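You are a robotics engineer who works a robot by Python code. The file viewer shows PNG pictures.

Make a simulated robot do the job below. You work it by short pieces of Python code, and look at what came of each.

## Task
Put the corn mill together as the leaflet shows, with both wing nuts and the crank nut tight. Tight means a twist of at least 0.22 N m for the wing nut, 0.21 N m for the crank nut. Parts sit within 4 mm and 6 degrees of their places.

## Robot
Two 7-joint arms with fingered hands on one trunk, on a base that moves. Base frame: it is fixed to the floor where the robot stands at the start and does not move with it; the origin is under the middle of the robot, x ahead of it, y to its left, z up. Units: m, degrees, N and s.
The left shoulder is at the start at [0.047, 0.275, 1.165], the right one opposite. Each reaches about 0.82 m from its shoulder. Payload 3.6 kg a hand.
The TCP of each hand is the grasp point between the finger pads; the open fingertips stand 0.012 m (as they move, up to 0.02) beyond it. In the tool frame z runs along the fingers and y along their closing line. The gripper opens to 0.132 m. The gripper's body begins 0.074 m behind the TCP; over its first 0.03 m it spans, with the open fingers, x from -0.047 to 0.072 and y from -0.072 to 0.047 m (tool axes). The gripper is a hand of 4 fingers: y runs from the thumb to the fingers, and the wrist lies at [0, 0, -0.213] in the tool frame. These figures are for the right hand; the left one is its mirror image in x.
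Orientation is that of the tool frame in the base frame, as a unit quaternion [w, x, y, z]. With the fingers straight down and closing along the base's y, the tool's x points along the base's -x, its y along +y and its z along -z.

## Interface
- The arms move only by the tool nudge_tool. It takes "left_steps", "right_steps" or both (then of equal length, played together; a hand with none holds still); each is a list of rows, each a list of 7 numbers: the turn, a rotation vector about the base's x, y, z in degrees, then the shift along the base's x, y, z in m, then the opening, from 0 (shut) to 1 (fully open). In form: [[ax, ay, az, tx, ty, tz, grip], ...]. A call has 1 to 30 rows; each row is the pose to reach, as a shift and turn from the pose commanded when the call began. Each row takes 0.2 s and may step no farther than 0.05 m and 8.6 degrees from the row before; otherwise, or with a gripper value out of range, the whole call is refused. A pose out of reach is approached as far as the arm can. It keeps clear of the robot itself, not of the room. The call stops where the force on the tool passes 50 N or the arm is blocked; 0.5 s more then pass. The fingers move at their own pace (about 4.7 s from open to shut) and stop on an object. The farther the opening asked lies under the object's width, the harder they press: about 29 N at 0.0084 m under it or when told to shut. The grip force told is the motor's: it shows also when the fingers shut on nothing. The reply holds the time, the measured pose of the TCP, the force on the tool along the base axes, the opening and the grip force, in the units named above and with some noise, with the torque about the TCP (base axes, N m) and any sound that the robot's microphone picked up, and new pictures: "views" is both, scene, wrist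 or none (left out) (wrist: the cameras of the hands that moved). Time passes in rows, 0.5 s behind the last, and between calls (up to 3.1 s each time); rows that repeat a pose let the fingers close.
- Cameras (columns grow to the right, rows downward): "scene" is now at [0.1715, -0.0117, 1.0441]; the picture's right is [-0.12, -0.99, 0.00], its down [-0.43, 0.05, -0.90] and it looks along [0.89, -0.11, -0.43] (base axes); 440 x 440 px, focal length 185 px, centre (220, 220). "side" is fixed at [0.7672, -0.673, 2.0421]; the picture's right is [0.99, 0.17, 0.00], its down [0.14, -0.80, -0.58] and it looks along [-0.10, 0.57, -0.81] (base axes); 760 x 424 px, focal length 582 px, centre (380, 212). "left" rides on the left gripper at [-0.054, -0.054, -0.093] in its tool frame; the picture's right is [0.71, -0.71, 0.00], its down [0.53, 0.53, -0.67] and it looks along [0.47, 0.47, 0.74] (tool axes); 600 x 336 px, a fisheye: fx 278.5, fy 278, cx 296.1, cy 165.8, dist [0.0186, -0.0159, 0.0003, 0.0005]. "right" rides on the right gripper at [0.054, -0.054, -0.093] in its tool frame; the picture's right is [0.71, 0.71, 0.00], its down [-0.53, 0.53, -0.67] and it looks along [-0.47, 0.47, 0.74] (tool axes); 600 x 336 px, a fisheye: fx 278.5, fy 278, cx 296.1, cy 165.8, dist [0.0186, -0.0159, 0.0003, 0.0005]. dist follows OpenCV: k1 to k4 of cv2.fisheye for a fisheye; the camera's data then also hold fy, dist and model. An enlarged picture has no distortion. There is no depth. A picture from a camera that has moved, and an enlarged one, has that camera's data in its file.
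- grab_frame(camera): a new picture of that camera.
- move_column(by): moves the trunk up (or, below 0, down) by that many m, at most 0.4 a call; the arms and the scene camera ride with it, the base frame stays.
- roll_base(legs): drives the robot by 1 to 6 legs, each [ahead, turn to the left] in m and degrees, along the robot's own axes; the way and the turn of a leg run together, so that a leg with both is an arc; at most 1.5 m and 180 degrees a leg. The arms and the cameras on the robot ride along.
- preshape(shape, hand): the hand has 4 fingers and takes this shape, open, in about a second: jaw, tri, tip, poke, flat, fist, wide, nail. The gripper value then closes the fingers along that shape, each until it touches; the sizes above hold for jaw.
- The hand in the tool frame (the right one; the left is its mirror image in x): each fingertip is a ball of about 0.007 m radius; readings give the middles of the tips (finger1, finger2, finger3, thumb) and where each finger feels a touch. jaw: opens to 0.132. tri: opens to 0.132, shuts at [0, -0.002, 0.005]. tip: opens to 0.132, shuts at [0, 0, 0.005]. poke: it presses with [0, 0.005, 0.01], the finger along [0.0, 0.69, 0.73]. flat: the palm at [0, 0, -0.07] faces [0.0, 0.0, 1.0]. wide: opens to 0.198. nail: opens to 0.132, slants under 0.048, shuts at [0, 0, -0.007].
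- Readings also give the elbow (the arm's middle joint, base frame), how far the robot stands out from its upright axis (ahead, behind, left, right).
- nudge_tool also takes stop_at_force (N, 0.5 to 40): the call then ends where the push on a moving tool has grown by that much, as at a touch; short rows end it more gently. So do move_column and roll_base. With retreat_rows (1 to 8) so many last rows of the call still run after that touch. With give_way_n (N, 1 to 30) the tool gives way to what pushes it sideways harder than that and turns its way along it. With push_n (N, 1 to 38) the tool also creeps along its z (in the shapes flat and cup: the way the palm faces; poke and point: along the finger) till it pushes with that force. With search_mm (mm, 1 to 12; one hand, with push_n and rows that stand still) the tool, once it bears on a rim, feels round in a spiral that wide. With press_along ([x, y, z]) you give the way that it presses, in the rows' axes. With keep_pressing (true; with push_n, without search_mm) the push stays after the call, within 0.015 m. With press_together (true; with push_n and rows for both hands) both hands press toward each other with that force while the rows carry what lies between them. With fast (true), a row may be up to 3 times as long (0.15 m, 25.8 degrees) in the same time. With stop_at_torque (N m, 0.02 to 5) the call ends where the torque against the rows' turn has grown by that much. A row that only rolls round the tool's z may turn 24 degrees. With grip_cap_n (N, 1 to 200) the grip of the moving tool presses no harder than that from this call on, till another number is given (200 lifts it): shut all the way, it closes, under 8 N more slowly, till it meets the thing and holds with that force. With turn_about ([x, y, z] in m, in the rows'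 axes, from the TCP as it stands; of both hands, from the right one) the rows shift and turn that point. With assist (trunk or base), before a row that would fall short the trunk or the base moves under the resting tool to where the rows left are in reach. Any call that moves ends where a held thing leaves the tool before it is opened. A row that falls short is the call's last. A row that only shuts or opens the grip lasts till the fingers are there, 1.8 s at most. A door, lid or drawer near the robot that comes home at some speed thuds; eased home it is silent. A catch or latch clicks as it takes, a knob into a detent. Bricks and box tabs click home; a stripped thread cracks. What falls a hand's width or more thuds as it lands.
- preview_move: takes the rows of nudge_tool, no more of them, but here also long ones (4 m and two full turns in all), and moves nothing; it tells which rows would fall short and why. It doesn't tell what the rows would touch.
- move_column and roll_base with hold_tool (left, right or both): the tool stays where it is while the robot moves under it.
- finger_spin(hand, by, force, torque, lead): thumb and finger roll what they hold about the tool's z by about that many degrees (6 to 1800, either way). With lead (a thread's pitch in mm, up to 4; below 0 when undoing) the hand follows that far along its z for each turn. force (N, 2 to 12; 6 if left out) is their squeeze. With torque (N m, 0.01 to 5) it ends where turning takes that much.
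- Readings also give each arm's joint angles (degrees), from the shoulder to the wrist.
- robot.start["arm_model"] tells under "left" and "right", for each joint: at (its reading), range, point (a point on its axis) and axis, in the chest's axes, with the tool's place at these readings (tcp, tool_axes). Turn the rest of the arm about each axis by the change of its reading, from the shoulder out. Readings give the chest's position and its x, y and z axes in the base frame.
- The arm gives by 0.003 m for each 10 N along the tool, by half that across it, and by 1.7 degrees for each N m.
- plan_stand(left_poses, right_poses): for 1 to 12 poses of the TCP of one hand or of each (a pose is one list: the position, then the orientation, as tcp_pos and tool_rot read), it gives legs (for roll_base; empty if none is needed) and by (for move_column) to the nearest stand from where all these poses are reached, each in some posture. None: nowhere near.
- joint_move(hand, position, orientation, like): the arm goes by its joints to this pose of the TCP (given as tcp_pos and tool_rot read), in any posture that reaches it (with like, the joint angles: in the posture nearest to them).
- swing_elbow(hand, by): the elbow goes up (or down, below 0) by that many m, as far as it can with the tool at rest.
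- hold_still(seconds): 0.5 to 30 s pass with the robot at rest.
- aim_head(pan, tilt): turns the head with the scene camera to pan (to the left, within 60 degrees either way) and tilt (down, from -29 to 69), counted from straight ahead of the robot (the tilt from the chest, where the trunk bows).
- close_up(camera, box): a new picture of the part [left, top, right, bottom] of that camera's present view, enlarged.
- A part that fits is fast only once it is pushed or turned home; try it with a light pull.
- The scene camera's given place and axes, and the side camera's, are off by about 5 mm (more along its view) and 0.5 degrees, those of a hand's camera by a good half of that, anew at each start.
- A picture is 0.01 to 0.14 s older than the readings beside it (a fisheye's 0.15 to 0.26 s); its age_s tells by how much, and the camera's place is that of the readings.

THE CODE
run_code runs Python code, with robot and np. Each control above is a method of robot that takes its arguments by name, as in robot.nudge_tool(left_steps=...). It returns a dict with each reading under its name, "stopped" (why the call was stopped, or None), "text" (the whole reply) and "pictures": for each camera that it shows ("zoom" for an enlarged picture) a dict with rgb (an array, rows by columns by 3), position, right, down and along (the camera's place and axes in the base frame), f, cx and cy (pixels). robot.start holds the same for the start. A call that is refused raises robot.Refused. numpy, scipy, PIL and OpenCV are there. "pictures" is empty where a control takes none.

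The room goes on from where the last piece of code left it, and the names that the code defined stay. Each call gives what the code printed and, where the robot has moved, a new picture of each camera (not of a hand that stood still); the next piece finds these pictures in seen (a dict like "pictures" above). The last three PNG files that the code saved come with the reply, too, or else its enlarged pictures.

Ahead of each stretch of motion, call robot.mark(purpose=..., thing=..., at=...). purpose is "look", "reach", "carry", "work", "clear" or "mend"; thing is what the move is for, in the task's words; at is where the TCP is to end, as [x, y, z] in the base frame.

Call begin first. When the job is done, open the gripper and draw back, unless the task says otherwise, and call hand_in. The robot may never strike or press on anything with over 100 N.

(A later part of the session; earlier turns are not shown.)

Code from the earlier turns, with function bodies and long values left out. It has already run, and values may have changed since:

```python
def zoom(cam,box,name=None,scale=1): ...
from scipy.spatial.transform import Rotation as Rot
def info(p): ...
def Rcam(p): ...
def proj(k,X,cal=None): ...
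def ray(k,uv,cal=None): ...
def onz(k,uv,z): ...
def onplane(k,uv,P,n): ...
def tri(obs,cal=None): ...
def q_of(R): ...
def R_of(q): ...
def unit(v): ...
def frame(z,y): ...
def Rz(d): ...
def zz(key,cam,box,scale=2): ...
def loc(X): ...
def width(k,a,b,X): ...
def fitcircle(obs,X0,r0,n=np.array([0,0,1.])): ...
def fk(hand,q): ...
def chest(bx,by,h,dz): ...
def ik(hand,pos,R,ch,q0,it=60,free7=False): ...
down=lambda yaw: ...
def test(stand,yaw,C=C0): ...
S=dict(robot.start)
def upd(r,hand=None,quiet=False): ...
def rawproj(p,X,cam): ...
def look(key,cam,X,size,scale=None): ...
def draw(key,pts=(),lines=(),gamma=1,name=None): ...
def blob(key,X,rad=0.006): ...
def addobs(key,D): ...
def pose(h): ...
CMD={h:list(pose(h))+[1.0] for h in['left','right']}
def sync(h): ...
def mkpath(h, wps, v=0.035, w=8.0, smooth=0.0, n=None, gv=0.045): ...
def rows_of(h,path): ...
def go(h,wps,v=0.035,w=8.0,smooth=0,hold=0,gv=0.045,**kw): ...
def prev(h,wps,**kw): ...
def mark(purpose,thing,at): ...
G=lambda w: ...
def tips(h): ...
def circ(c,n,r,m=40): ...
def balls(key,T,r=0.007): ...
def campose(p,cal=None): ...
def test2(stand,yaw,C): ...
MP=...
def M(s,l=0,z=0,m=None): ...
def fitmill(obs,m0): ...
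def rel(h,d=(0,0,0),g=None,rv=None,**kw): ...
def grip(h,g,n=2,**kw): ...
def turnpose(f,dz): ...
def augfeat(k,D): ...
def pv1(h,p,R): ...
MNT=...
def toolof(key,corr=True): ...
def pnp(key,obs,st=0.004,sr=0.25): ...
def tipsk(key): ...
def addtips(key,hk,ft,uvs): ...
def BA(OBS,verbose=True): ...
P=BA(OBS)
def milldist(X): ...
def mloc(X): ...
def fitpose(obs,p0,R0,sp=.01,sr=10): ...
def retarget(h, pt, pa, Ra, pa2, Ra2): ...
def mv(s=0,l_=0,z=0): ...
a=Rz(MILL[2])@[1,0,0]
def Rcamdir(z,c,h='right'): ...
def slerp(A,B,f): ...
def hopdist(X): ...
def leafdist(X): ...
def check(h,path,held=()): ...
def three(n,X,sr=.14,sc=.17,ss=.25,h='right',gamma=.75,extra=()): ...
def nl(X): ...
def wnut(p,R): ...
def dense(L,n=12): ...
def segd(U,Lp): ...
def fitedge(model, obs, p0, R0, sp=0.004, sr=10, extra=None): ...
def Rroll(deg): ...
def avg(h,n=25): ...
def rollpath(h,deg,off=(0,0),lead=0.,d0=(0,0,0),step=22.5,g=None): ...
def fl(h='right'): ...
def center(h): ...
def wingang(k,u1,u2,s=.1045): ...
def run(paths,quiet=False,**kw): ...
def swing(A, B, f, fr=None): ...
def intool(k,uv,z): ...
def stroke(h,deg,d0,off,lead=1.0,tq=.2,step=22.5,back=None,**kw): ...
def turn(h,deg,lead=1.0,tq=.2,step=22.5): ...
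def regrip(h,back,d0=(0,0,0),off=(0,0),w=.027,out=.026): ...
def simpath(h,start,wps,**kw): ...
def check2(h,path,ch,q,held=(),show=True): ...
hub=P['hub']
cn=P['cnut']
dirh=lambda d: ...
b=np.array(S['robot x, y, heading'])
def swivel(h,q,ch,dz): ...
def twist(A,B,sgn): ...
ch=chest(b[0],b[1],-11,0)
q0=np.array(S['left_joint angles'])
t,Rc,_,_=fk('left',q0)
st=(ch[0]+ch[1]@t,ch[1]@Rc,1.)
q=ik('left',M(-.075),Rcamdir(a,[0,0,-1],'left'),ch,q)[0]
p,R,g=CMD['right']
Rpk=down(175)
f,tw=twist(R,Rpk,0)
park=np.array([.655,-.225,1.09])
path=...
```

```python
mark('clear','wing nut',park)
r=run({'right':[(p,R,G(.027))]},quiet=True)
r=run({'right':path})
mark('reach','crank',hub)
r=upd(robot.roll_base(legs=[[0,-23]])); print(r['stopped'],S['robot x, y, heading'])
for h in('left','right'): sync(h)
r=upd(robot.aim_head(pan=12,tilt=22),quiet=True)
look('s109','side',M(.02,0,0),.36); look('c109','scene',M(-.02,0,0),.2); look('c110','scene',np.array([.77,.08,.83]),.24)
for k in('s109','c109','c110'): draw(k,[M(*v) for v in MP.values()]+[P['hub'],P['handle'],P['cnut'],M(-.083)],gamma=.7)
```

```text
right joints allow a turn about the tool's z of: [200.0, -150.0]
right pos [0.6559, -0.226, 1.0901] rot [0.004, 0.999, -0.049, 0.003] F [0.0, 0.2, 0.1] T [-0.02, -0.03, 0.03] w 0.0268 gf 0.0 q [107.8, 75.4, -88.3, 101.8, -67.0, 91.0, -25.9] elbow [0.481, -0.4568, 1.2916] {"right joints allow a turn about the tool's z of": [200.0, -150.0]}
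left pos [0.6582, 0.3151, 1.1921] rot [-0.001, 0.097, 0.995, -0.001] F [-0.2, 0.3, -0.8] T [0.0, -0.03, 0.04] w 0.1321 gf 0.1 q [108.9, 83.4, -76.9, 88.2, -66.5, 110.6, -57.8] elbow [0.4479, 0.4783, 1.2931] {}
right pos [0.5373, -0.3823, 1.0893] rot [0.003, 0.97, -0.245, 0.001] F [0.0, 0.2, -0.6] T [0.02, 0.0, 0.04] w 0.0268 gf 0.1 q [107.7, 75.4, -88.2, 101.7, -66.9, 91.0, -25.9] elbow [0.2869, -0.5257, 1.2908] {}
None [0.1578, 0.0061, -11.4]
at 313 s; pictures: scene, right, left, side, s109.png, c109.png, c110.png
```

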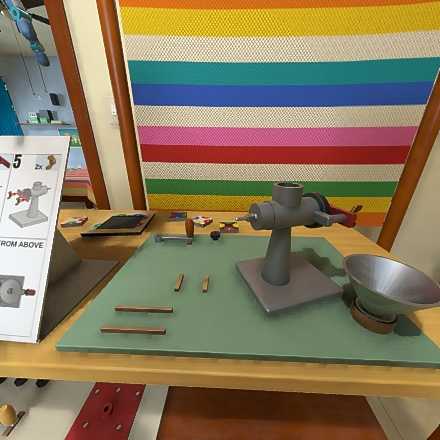

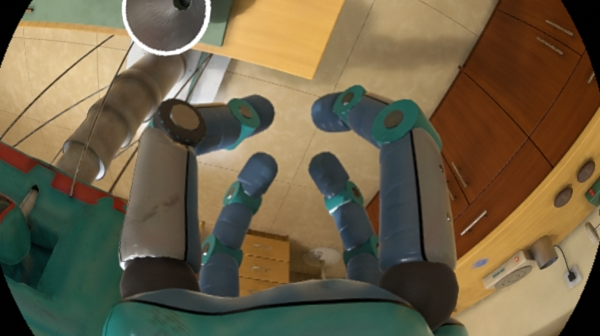

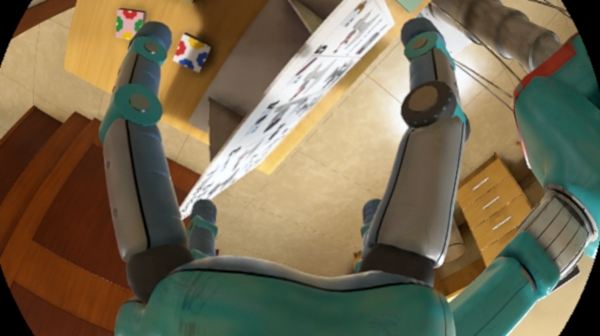

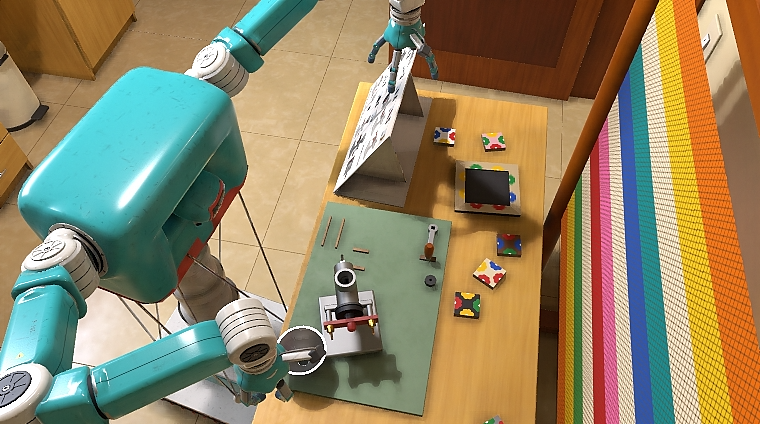

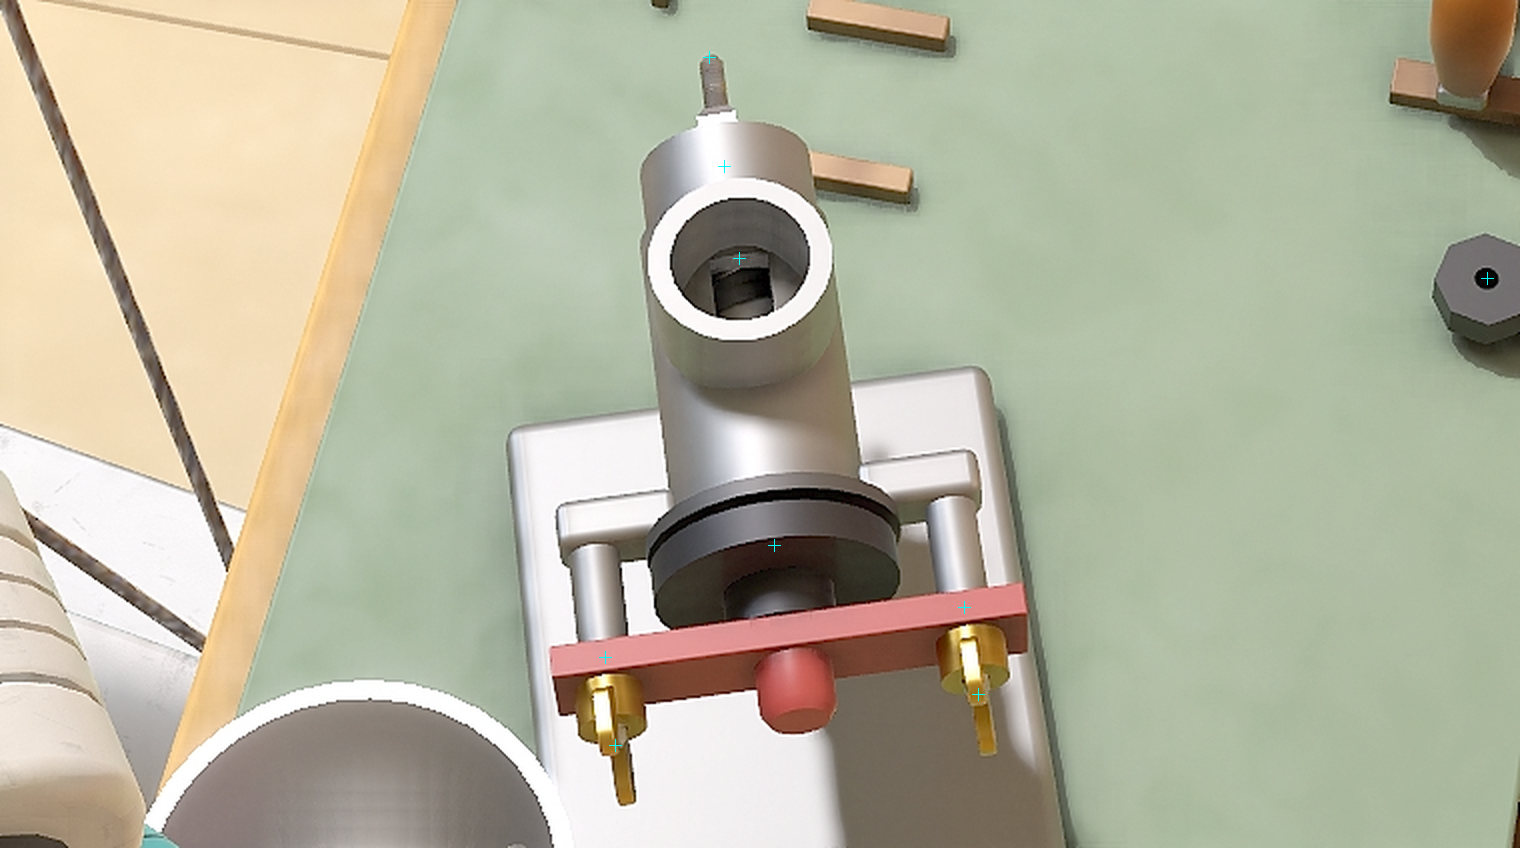

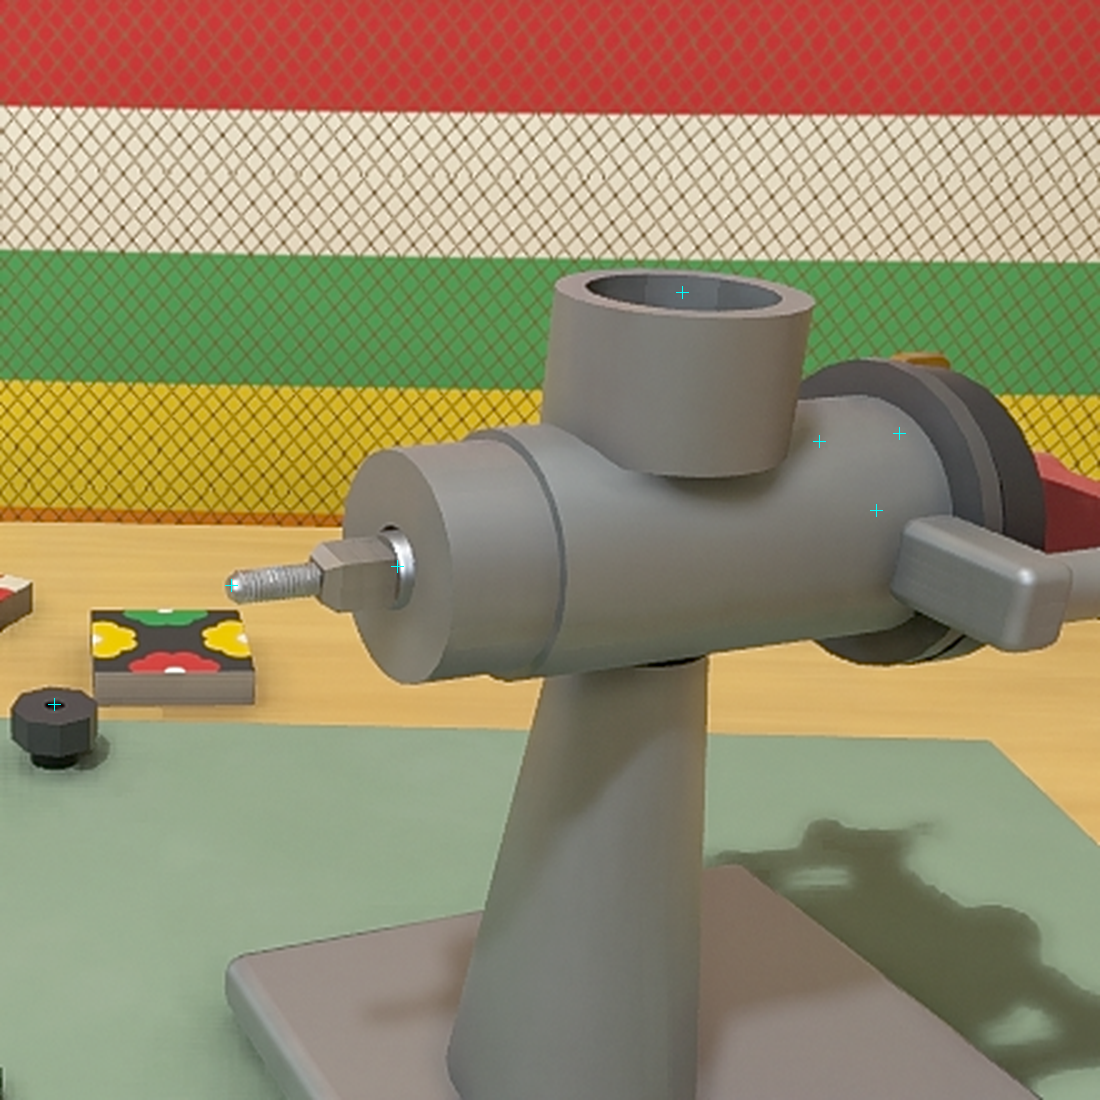

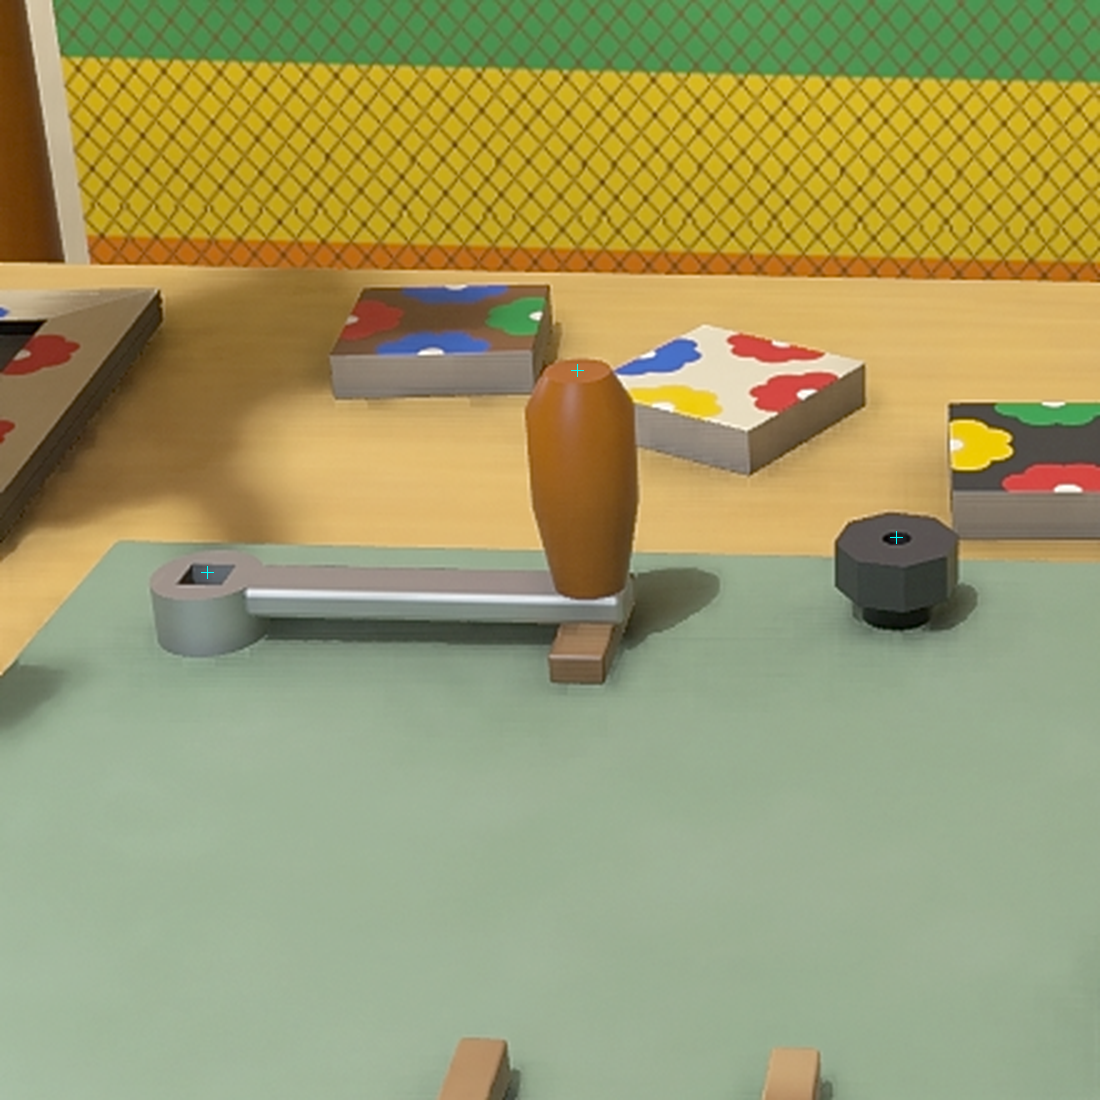

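```python
def chn(): return (np.array(S['chest position']),np.array(S['chest axes']).T)
ch=chn(); q0=np.array(S['left_joint angles']); st=tuple(CMD['left'])
armh=np.degrees(np.arctan2(*(P['handle']-P['hub'])[[1,0]])); print(armh)
Rp=Rcamdir([0,0,-1],dirh(armh+180),'left'); Re=Rcamdir(a,[0,0,1],'left')
HELD=[(Rp.T@(P['handle']-hub-[0,0,z]),.012) for z in(.01,.05)]
for dz in(.03,.06,.09):
    q=swivel('left',q0,ch,dz); print('swivel',dz,np.round(q))
    p1=simpath('left',st,[(hub+[-.02,.02,.28],slerp(st[1],Rp,.6),G(.06)),(hub+[0,0,.1],Rp,G(.036)),(hub,Rp,None)],smooth=2); q1=check2('left',p1,ch,q)
    f,tw=twist(Rp,Re,1)
    p2=simpath('left',p1[-1],[(hub+[0,-.02,.1],f(0,.1),None),((.70,.04,1.02),f(.1,.5),None),((.62,0.01,1.06),f(.5,.9),None),(M(-.118,0,.03),f(.9,1),None),(M(-.11),Re,None),(M(-.065),Re,None)],smooth=2); q2=check2('left',p2,ch,q1,HELD)
    check2('left',simpath('left',p1[-1],[(cn+[0,0,.1],Rp,None),(cn,Rp,None)]),ch,q1)
```

```text
-91.70709520524282
swivel 0.03 [124.  84. -99.  88. -61. 104. -61.]
23 rows err 0.0002 {('hand', 'mat'): (0.01, 22), ('arm', 'leaf'): (0.014, 22)} 
   q end [  95.   39. -122.   64.  -55.   55.   83.] min [  95.   39. -122.   64.  -61.   55.  -54.] max [ 124.   82. -100.   88.  -53.  102.   84.] elbow [0.57 0.29 1.19]
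28 rows err 0.0001 {('held', 'mill'): (0.03, 27), ('held', 'mat'): (0.036, 0), ('hand', 'mill'): (0.007, 27), ('hand', 'mat'): (0.044, 0), ('wrist', 'leaf'): (0.022, 26), ('arm', 'leaf'): (0.026, 27)} 
   q end [  29.   43.  -51.  119. -164.    7.  -13.] min [  26.   41. -121.   66. -164.    6.  -13.] max [114.  72. -49. 135. -55.  65.  79.] elbow [0.43 0.43 0.94]
9 rows err 0.0001 {('hand', 'mat'): (0.015, 8), ('arm', 'leaf'): (0.029, 0)} 
   q end [  91.   10. -117.   25.  -50.   70.   80.] min [  91.   10. -121.   25.  -54.   57.   80.] max [ 102.   37. -116.   62.  -49.   74.   86.] elbow [0.55 0.15 1.12]
swivel 0.06 [ 139.   81. -121.   88.  -55.   97.  -66.]
23 rows err 0.0 {('hand', 'mat'): (0.01, 22), ('arm', 'leaf'): (0.028, 22)} 
   q end [ 103.   32. -142.   63.  -32.   47.   73.] min [ 103.   32. -142.   63.  -54.   47.  -59.] max [ 138.   79. -122.   87.  -31.   95.   73.] elbow [0.56 0.25 1.22]
28 rows err 0.0001 {('held', 'mill'): (0.03, 27), ('held', 'mat'): (0.036, 0), ('hand', 'mill'): (0.007, 27), ('hand', 'mat'): (0.044, 0), ('wrist', 'leaf'): (0.022, 26), ('arm', 'leaf'): (0.026, 27)} 
   q end [  29.   43.  -51.  119. -164.    7.  -13.] min [  26.   34. -141.   66. -164.    6.  -13.] max [128.  72. -49. 135. -33.  56.  69.] elbow [0.43 0.43 0.94]
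9 rows err 0.0001 {('hand', 'mat'): (0.015, 8), ('arm', 'leaf'): (0.046, 0)} 
   q end [  94.    8. -137.   25.  -28.   67.   76.] min [  94.    8. -141.   25.  -31.   50.   74.] max [ 108.   30. -136.   62.  -27.   70.   78.] elbow [0.54 0.14 1.13]
swivel 0.09 [ 150.   76. -140.   87.  -47.   90.  -71.]
23 rows err 0.0001 {('hand', 'mat'): (0.01, 22), ('arm', 'leaf'): (0.031, 22)} 
   q end [ 104.   30. -147.   63.  -26.   46.   70.] min [ 104.   30. -147.   63.  -46.   46.  -64.] max [ 149.   73. -140.   87.  -25.   88.   70.] elbow [0.56 0.24 1.22]
28 rows err 0.0001 {('held', 'mill'): (0.03, 27), ('held', 'mat'): (0.036, 0), ('hand', 'mill'): (0.007, 27), ('hand', 'mat'): (0.044, 0), ('wrist', 'leaf'): (0.022, 26), ('arm', 'leaf'): (0.035, 26)} 
   q end [  97.   39. -136.  118.  -64.  -68.  -70.] min [  97.   32. -147.   65.  -81.  -69.  -71.] max [ 137.   63. -123.  133.  -27.   54.   66.] elbow [0.57 0.29 1.2 ]
9 rows err 0.0001 {('hand', 'mat'): (0.015, 8)} 
   q end [  95.    7. -142.   25.  -22.   67.   75.] min [  95.    7. -146.   25.  -25.   48.   71.] max [ 109.   28. -141.   62.  -21.   69.   76.] elbow [0.54 0.14 1.13]
at 313 s; pictures: none, as the robot has not moved
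```

```python
mark('reach','crank',hub)
r=upd(robot.swing_elbow(hand='left',by=.06),'left')
st=tuple(CMD['left'])
path=mkpath('left',[(hub+[-.02,.02,.28],slerp(st[1],Rp,.6),G(.06)),(hub+[0,0,.1],Rp,G(.038)),(hub+[0,0,.035],Rp,None)],smooth=2); check2('left',path+[(hub,Rp,0)],chn(),np.array(S['left_joint angles']))
t=robot.preview_move(left_steps=rows_of('left',path))['text']; print(t)
if t.startswith('every'):
    r=run({'left':path})
    look('l111','left',hub+[0,-.02,0],.16); look('c111','scene',hub+[0,-.02,.02],.16); look('s111','side',hub+[0,-.02,.02],.3)
    for k in('l111','c111','s111'): draw(k,[hub,P['handle'],cn],balls(k,tipsk('l111')),gamma=.7)
```

```text
left pos [0.6581, 0.3146, 1.1925] rot [-0.001, 0.097, 0.995, -0.001] F [0.3, 0.8, -0.1] T [0.03, -0.02, 0.01] w 0.1321 gf 0.0 q [135.6, 81.9, -115.4, 87.9, -56.5, 98.6, -64.5] elbow [0.4161, 0.4648, 1.347] {}
23 rows err 0.0 {('hand', 'mat'): (0.01, 22), ('arm', 'leaf'): (0.024, 22)} 
   q end [ 101.   34. -138.   63.  -38.   49.   76.] min [ 101.   34. -138.   63.  -56.   49.  -57.] max [ 135.   80. -116.   87.  -37.   96.   76.] elbow [0.57 0.26 1.21]
every row is in reach
left fingertips at the last pose, as now bent (base frame): [[0.721, 0.207, 0.855], [0.718, 0.104, 0.855], [0.821, 0.101, 0.855], [0.824, 0.204, 0.855]]
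left joints allow a turn about the tool's z of: [260.0, -100.0]
left pos [0.7696, 0.152, 0.8616] rot [0.0, 0.918, -0.396, 0.0] F [0.7, -0.5, 0.6] T [0.03, 0.0, 0.0] w 0.0378 gf 0.0 q [100.9, 41.2, -124.7, 67.7, -52.5, 56.0, 83.4] elbow [0.5596, 0.2949, 1.223] {"left joints allow a turn about the tool's z of": [260.0, -100.0]}
at 319 s; pictures: scene, left, side, l111.png, c111.png, s111.png
```

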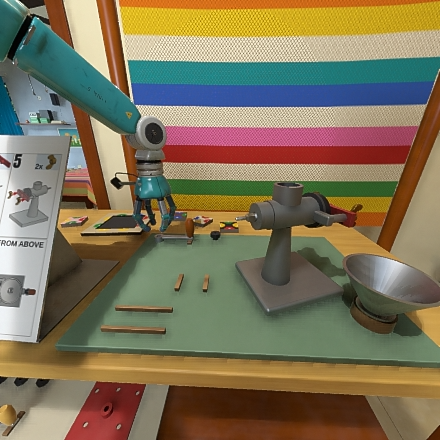

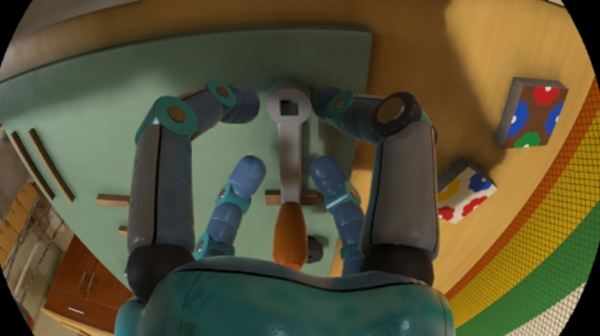

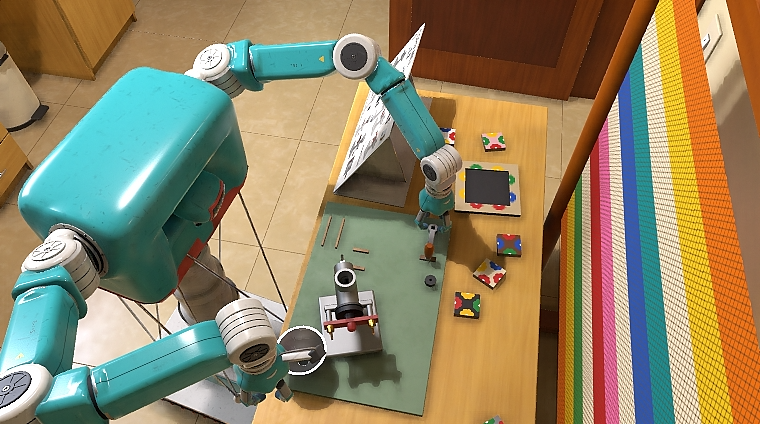

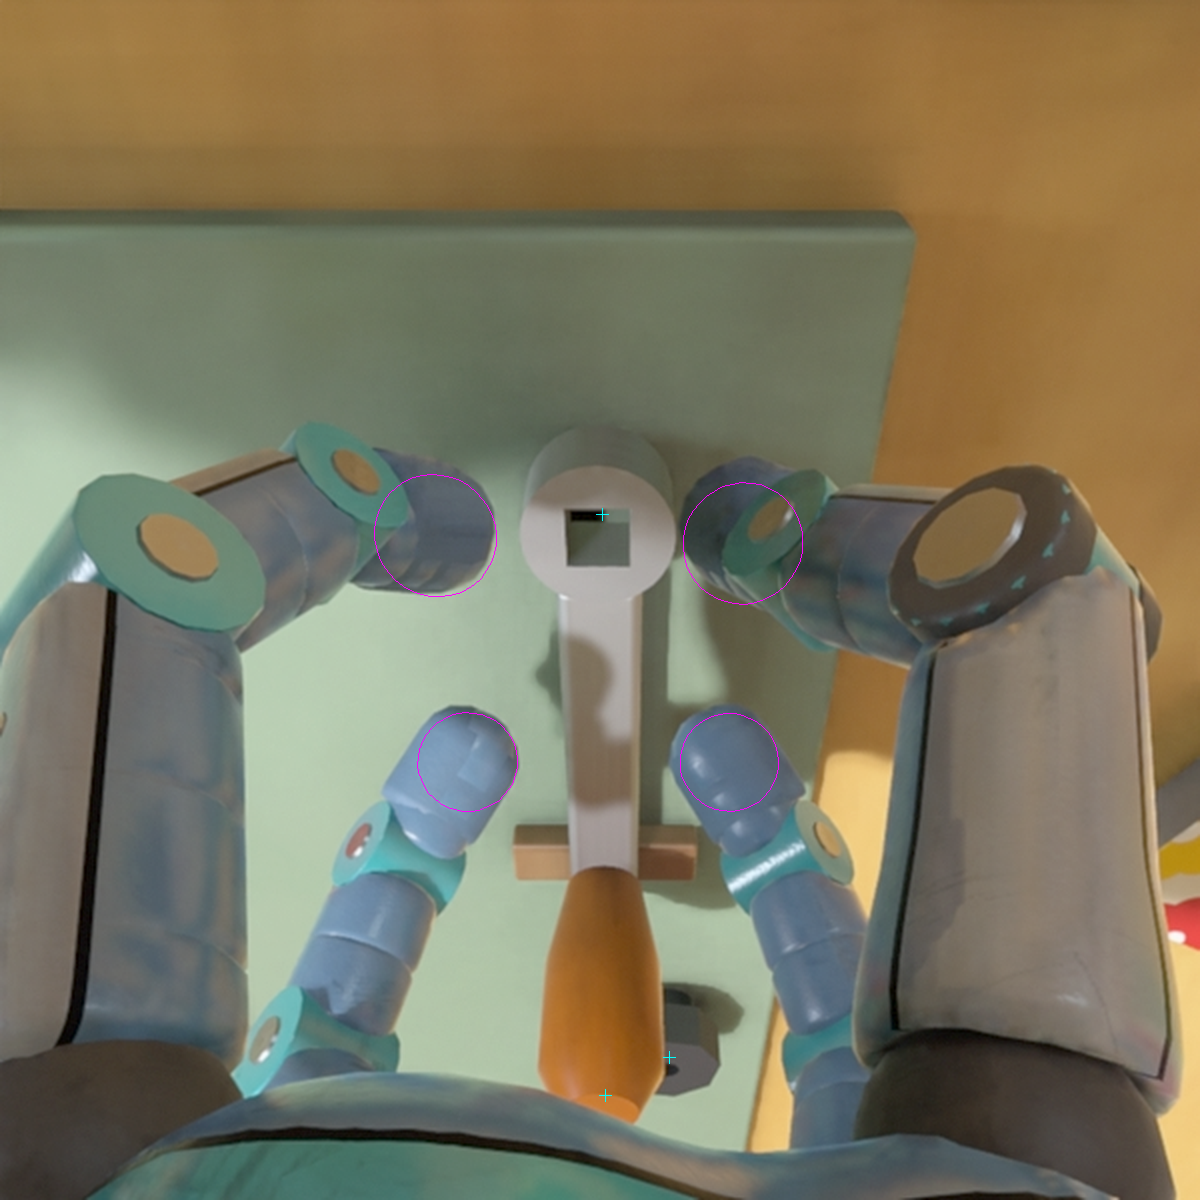

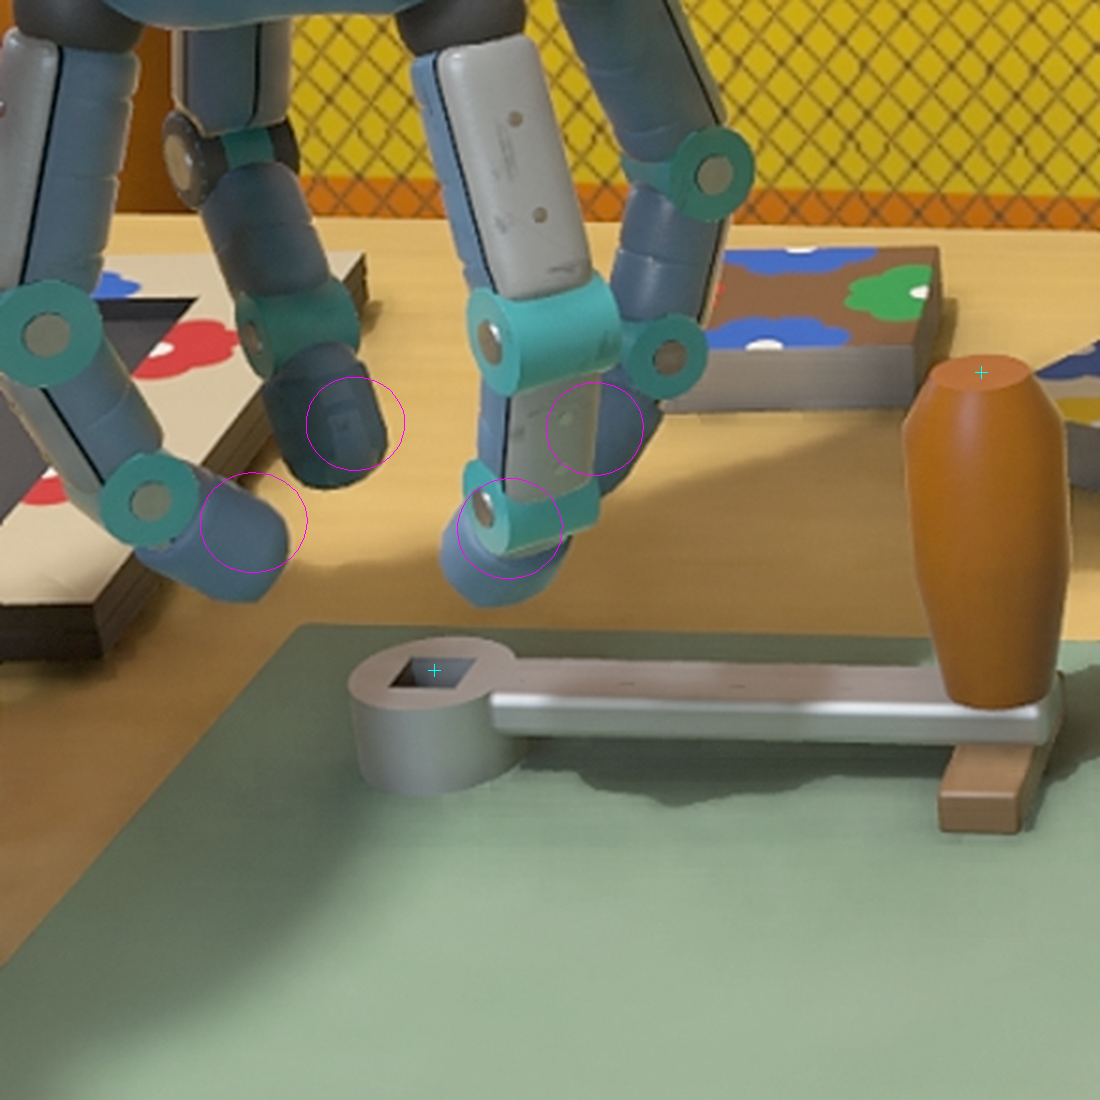

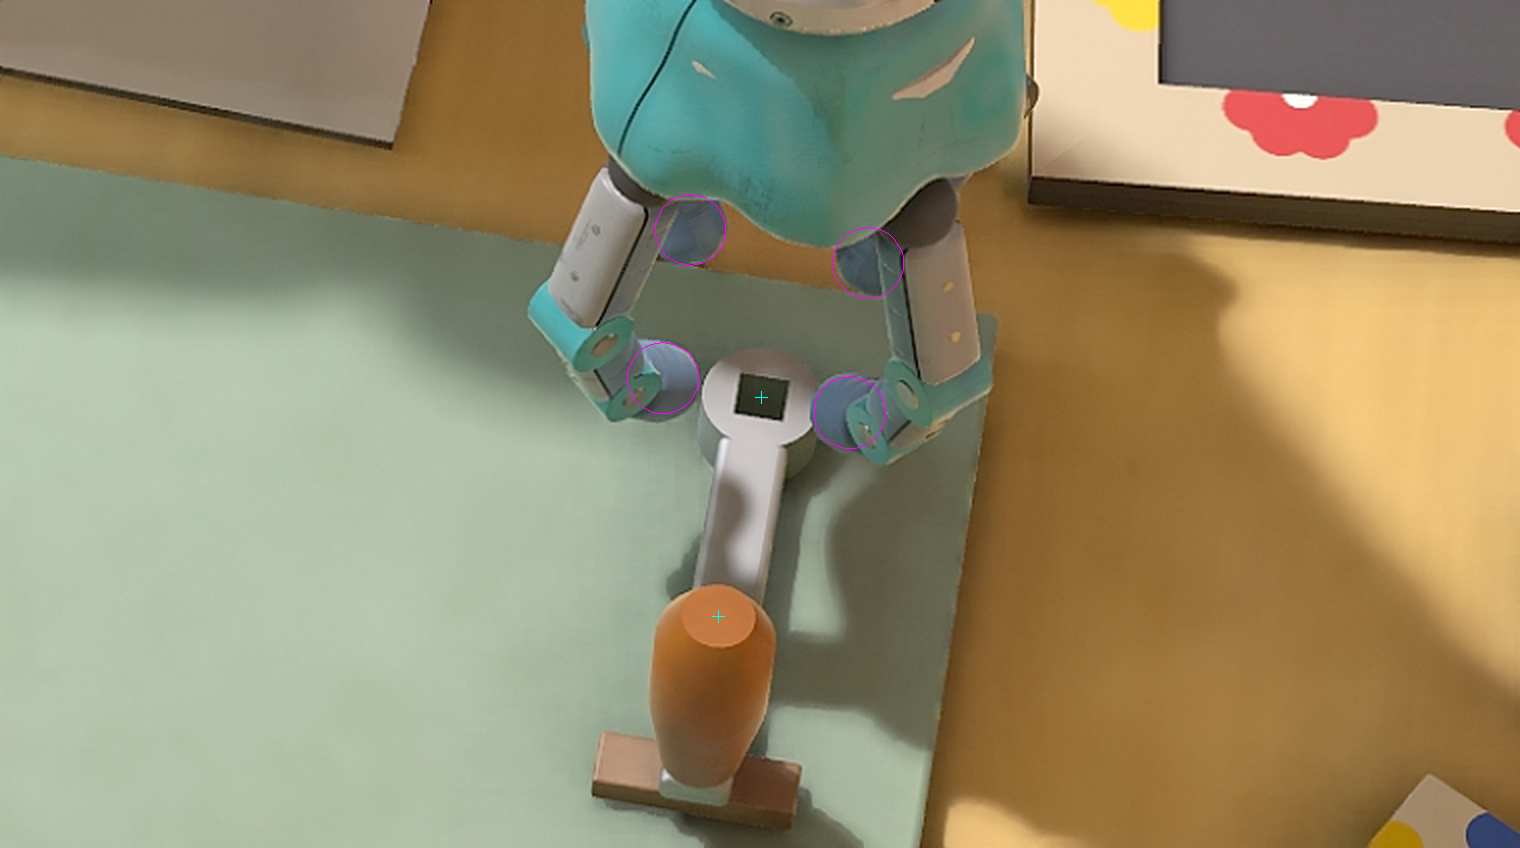

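```python
p,R,g=CMD['left']; tgt=np.array([hub[0],hub[1],.8250])
r=run({'left':[(tgt+[0,0,d_],R,g) for d_ in(.018,.006,0)]},stop_at_force=3)
if not r['stopped']: r=grip('left',0,2)
look('l112','left',hub+[0,-.02,0],.14); look('c112','scene',hub+[0,-.03,.02],.16); look('s112','side',hub+[0,-.02,.02],.3)
for k in('l112','c112','s112'): draw(k,[hub,P['handle'],cn],gamma=.7)
```

```text
left joints allow a turn about the tool's z of: [260.0, -100.0]
left pos [0.7699, 0.1545, 0.8251] rot [-0.001, 0.918, -0.396, -0.001] F [0.3, -0.4, -0.1] T [-0.01, -0.03, 0.0] w 0.038 gf 0.1 q [96.8, 39.0, -124.7, 64.9, -53.1, 53.6, 82.7] elbow [0.5646, 0.2889, 1.1991] {"left joints allow a turn about the tool's z of": [260.0, -100.0]}
left joints allow a turn about the tool's z of: [260.0, -100.0]
left pos [0.7703, 0.1539, 0.8256] rot [0.0, 0.918, -0.396, 0.0] F [-0.3, 1.4, 0.4] T [-0.06, 0.01, 0.0] w 0.0196 gf 29.1 q [96.7, 39.0, -124.6, 64.7, -53.1, 53.6, 82.6] elbow [0.5646, 0.2889, 1.1991] {'left_mean force': [0.1, 0.21, 0.07], 'left_touch': [[-0.0099, 0.0011, 0.0042], [0.0012, 0.014, 0.0047], [0.0123, 0.0016, 0.0043], [0.0005, -0.0103, 0.0035]], "left joints allow a turn about the tool's z of": [260.0, -100.0]}
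tips [[-0.0137, 0.0, 0.0035], [0.0, 0.0173, 0.0051], [0.0162, -0.0002, 0.0044], [0.0, -0.0137, 0.0036]]
at 323 s; pictures: scene, left, side, l112.png, c112.png, s112.png
```

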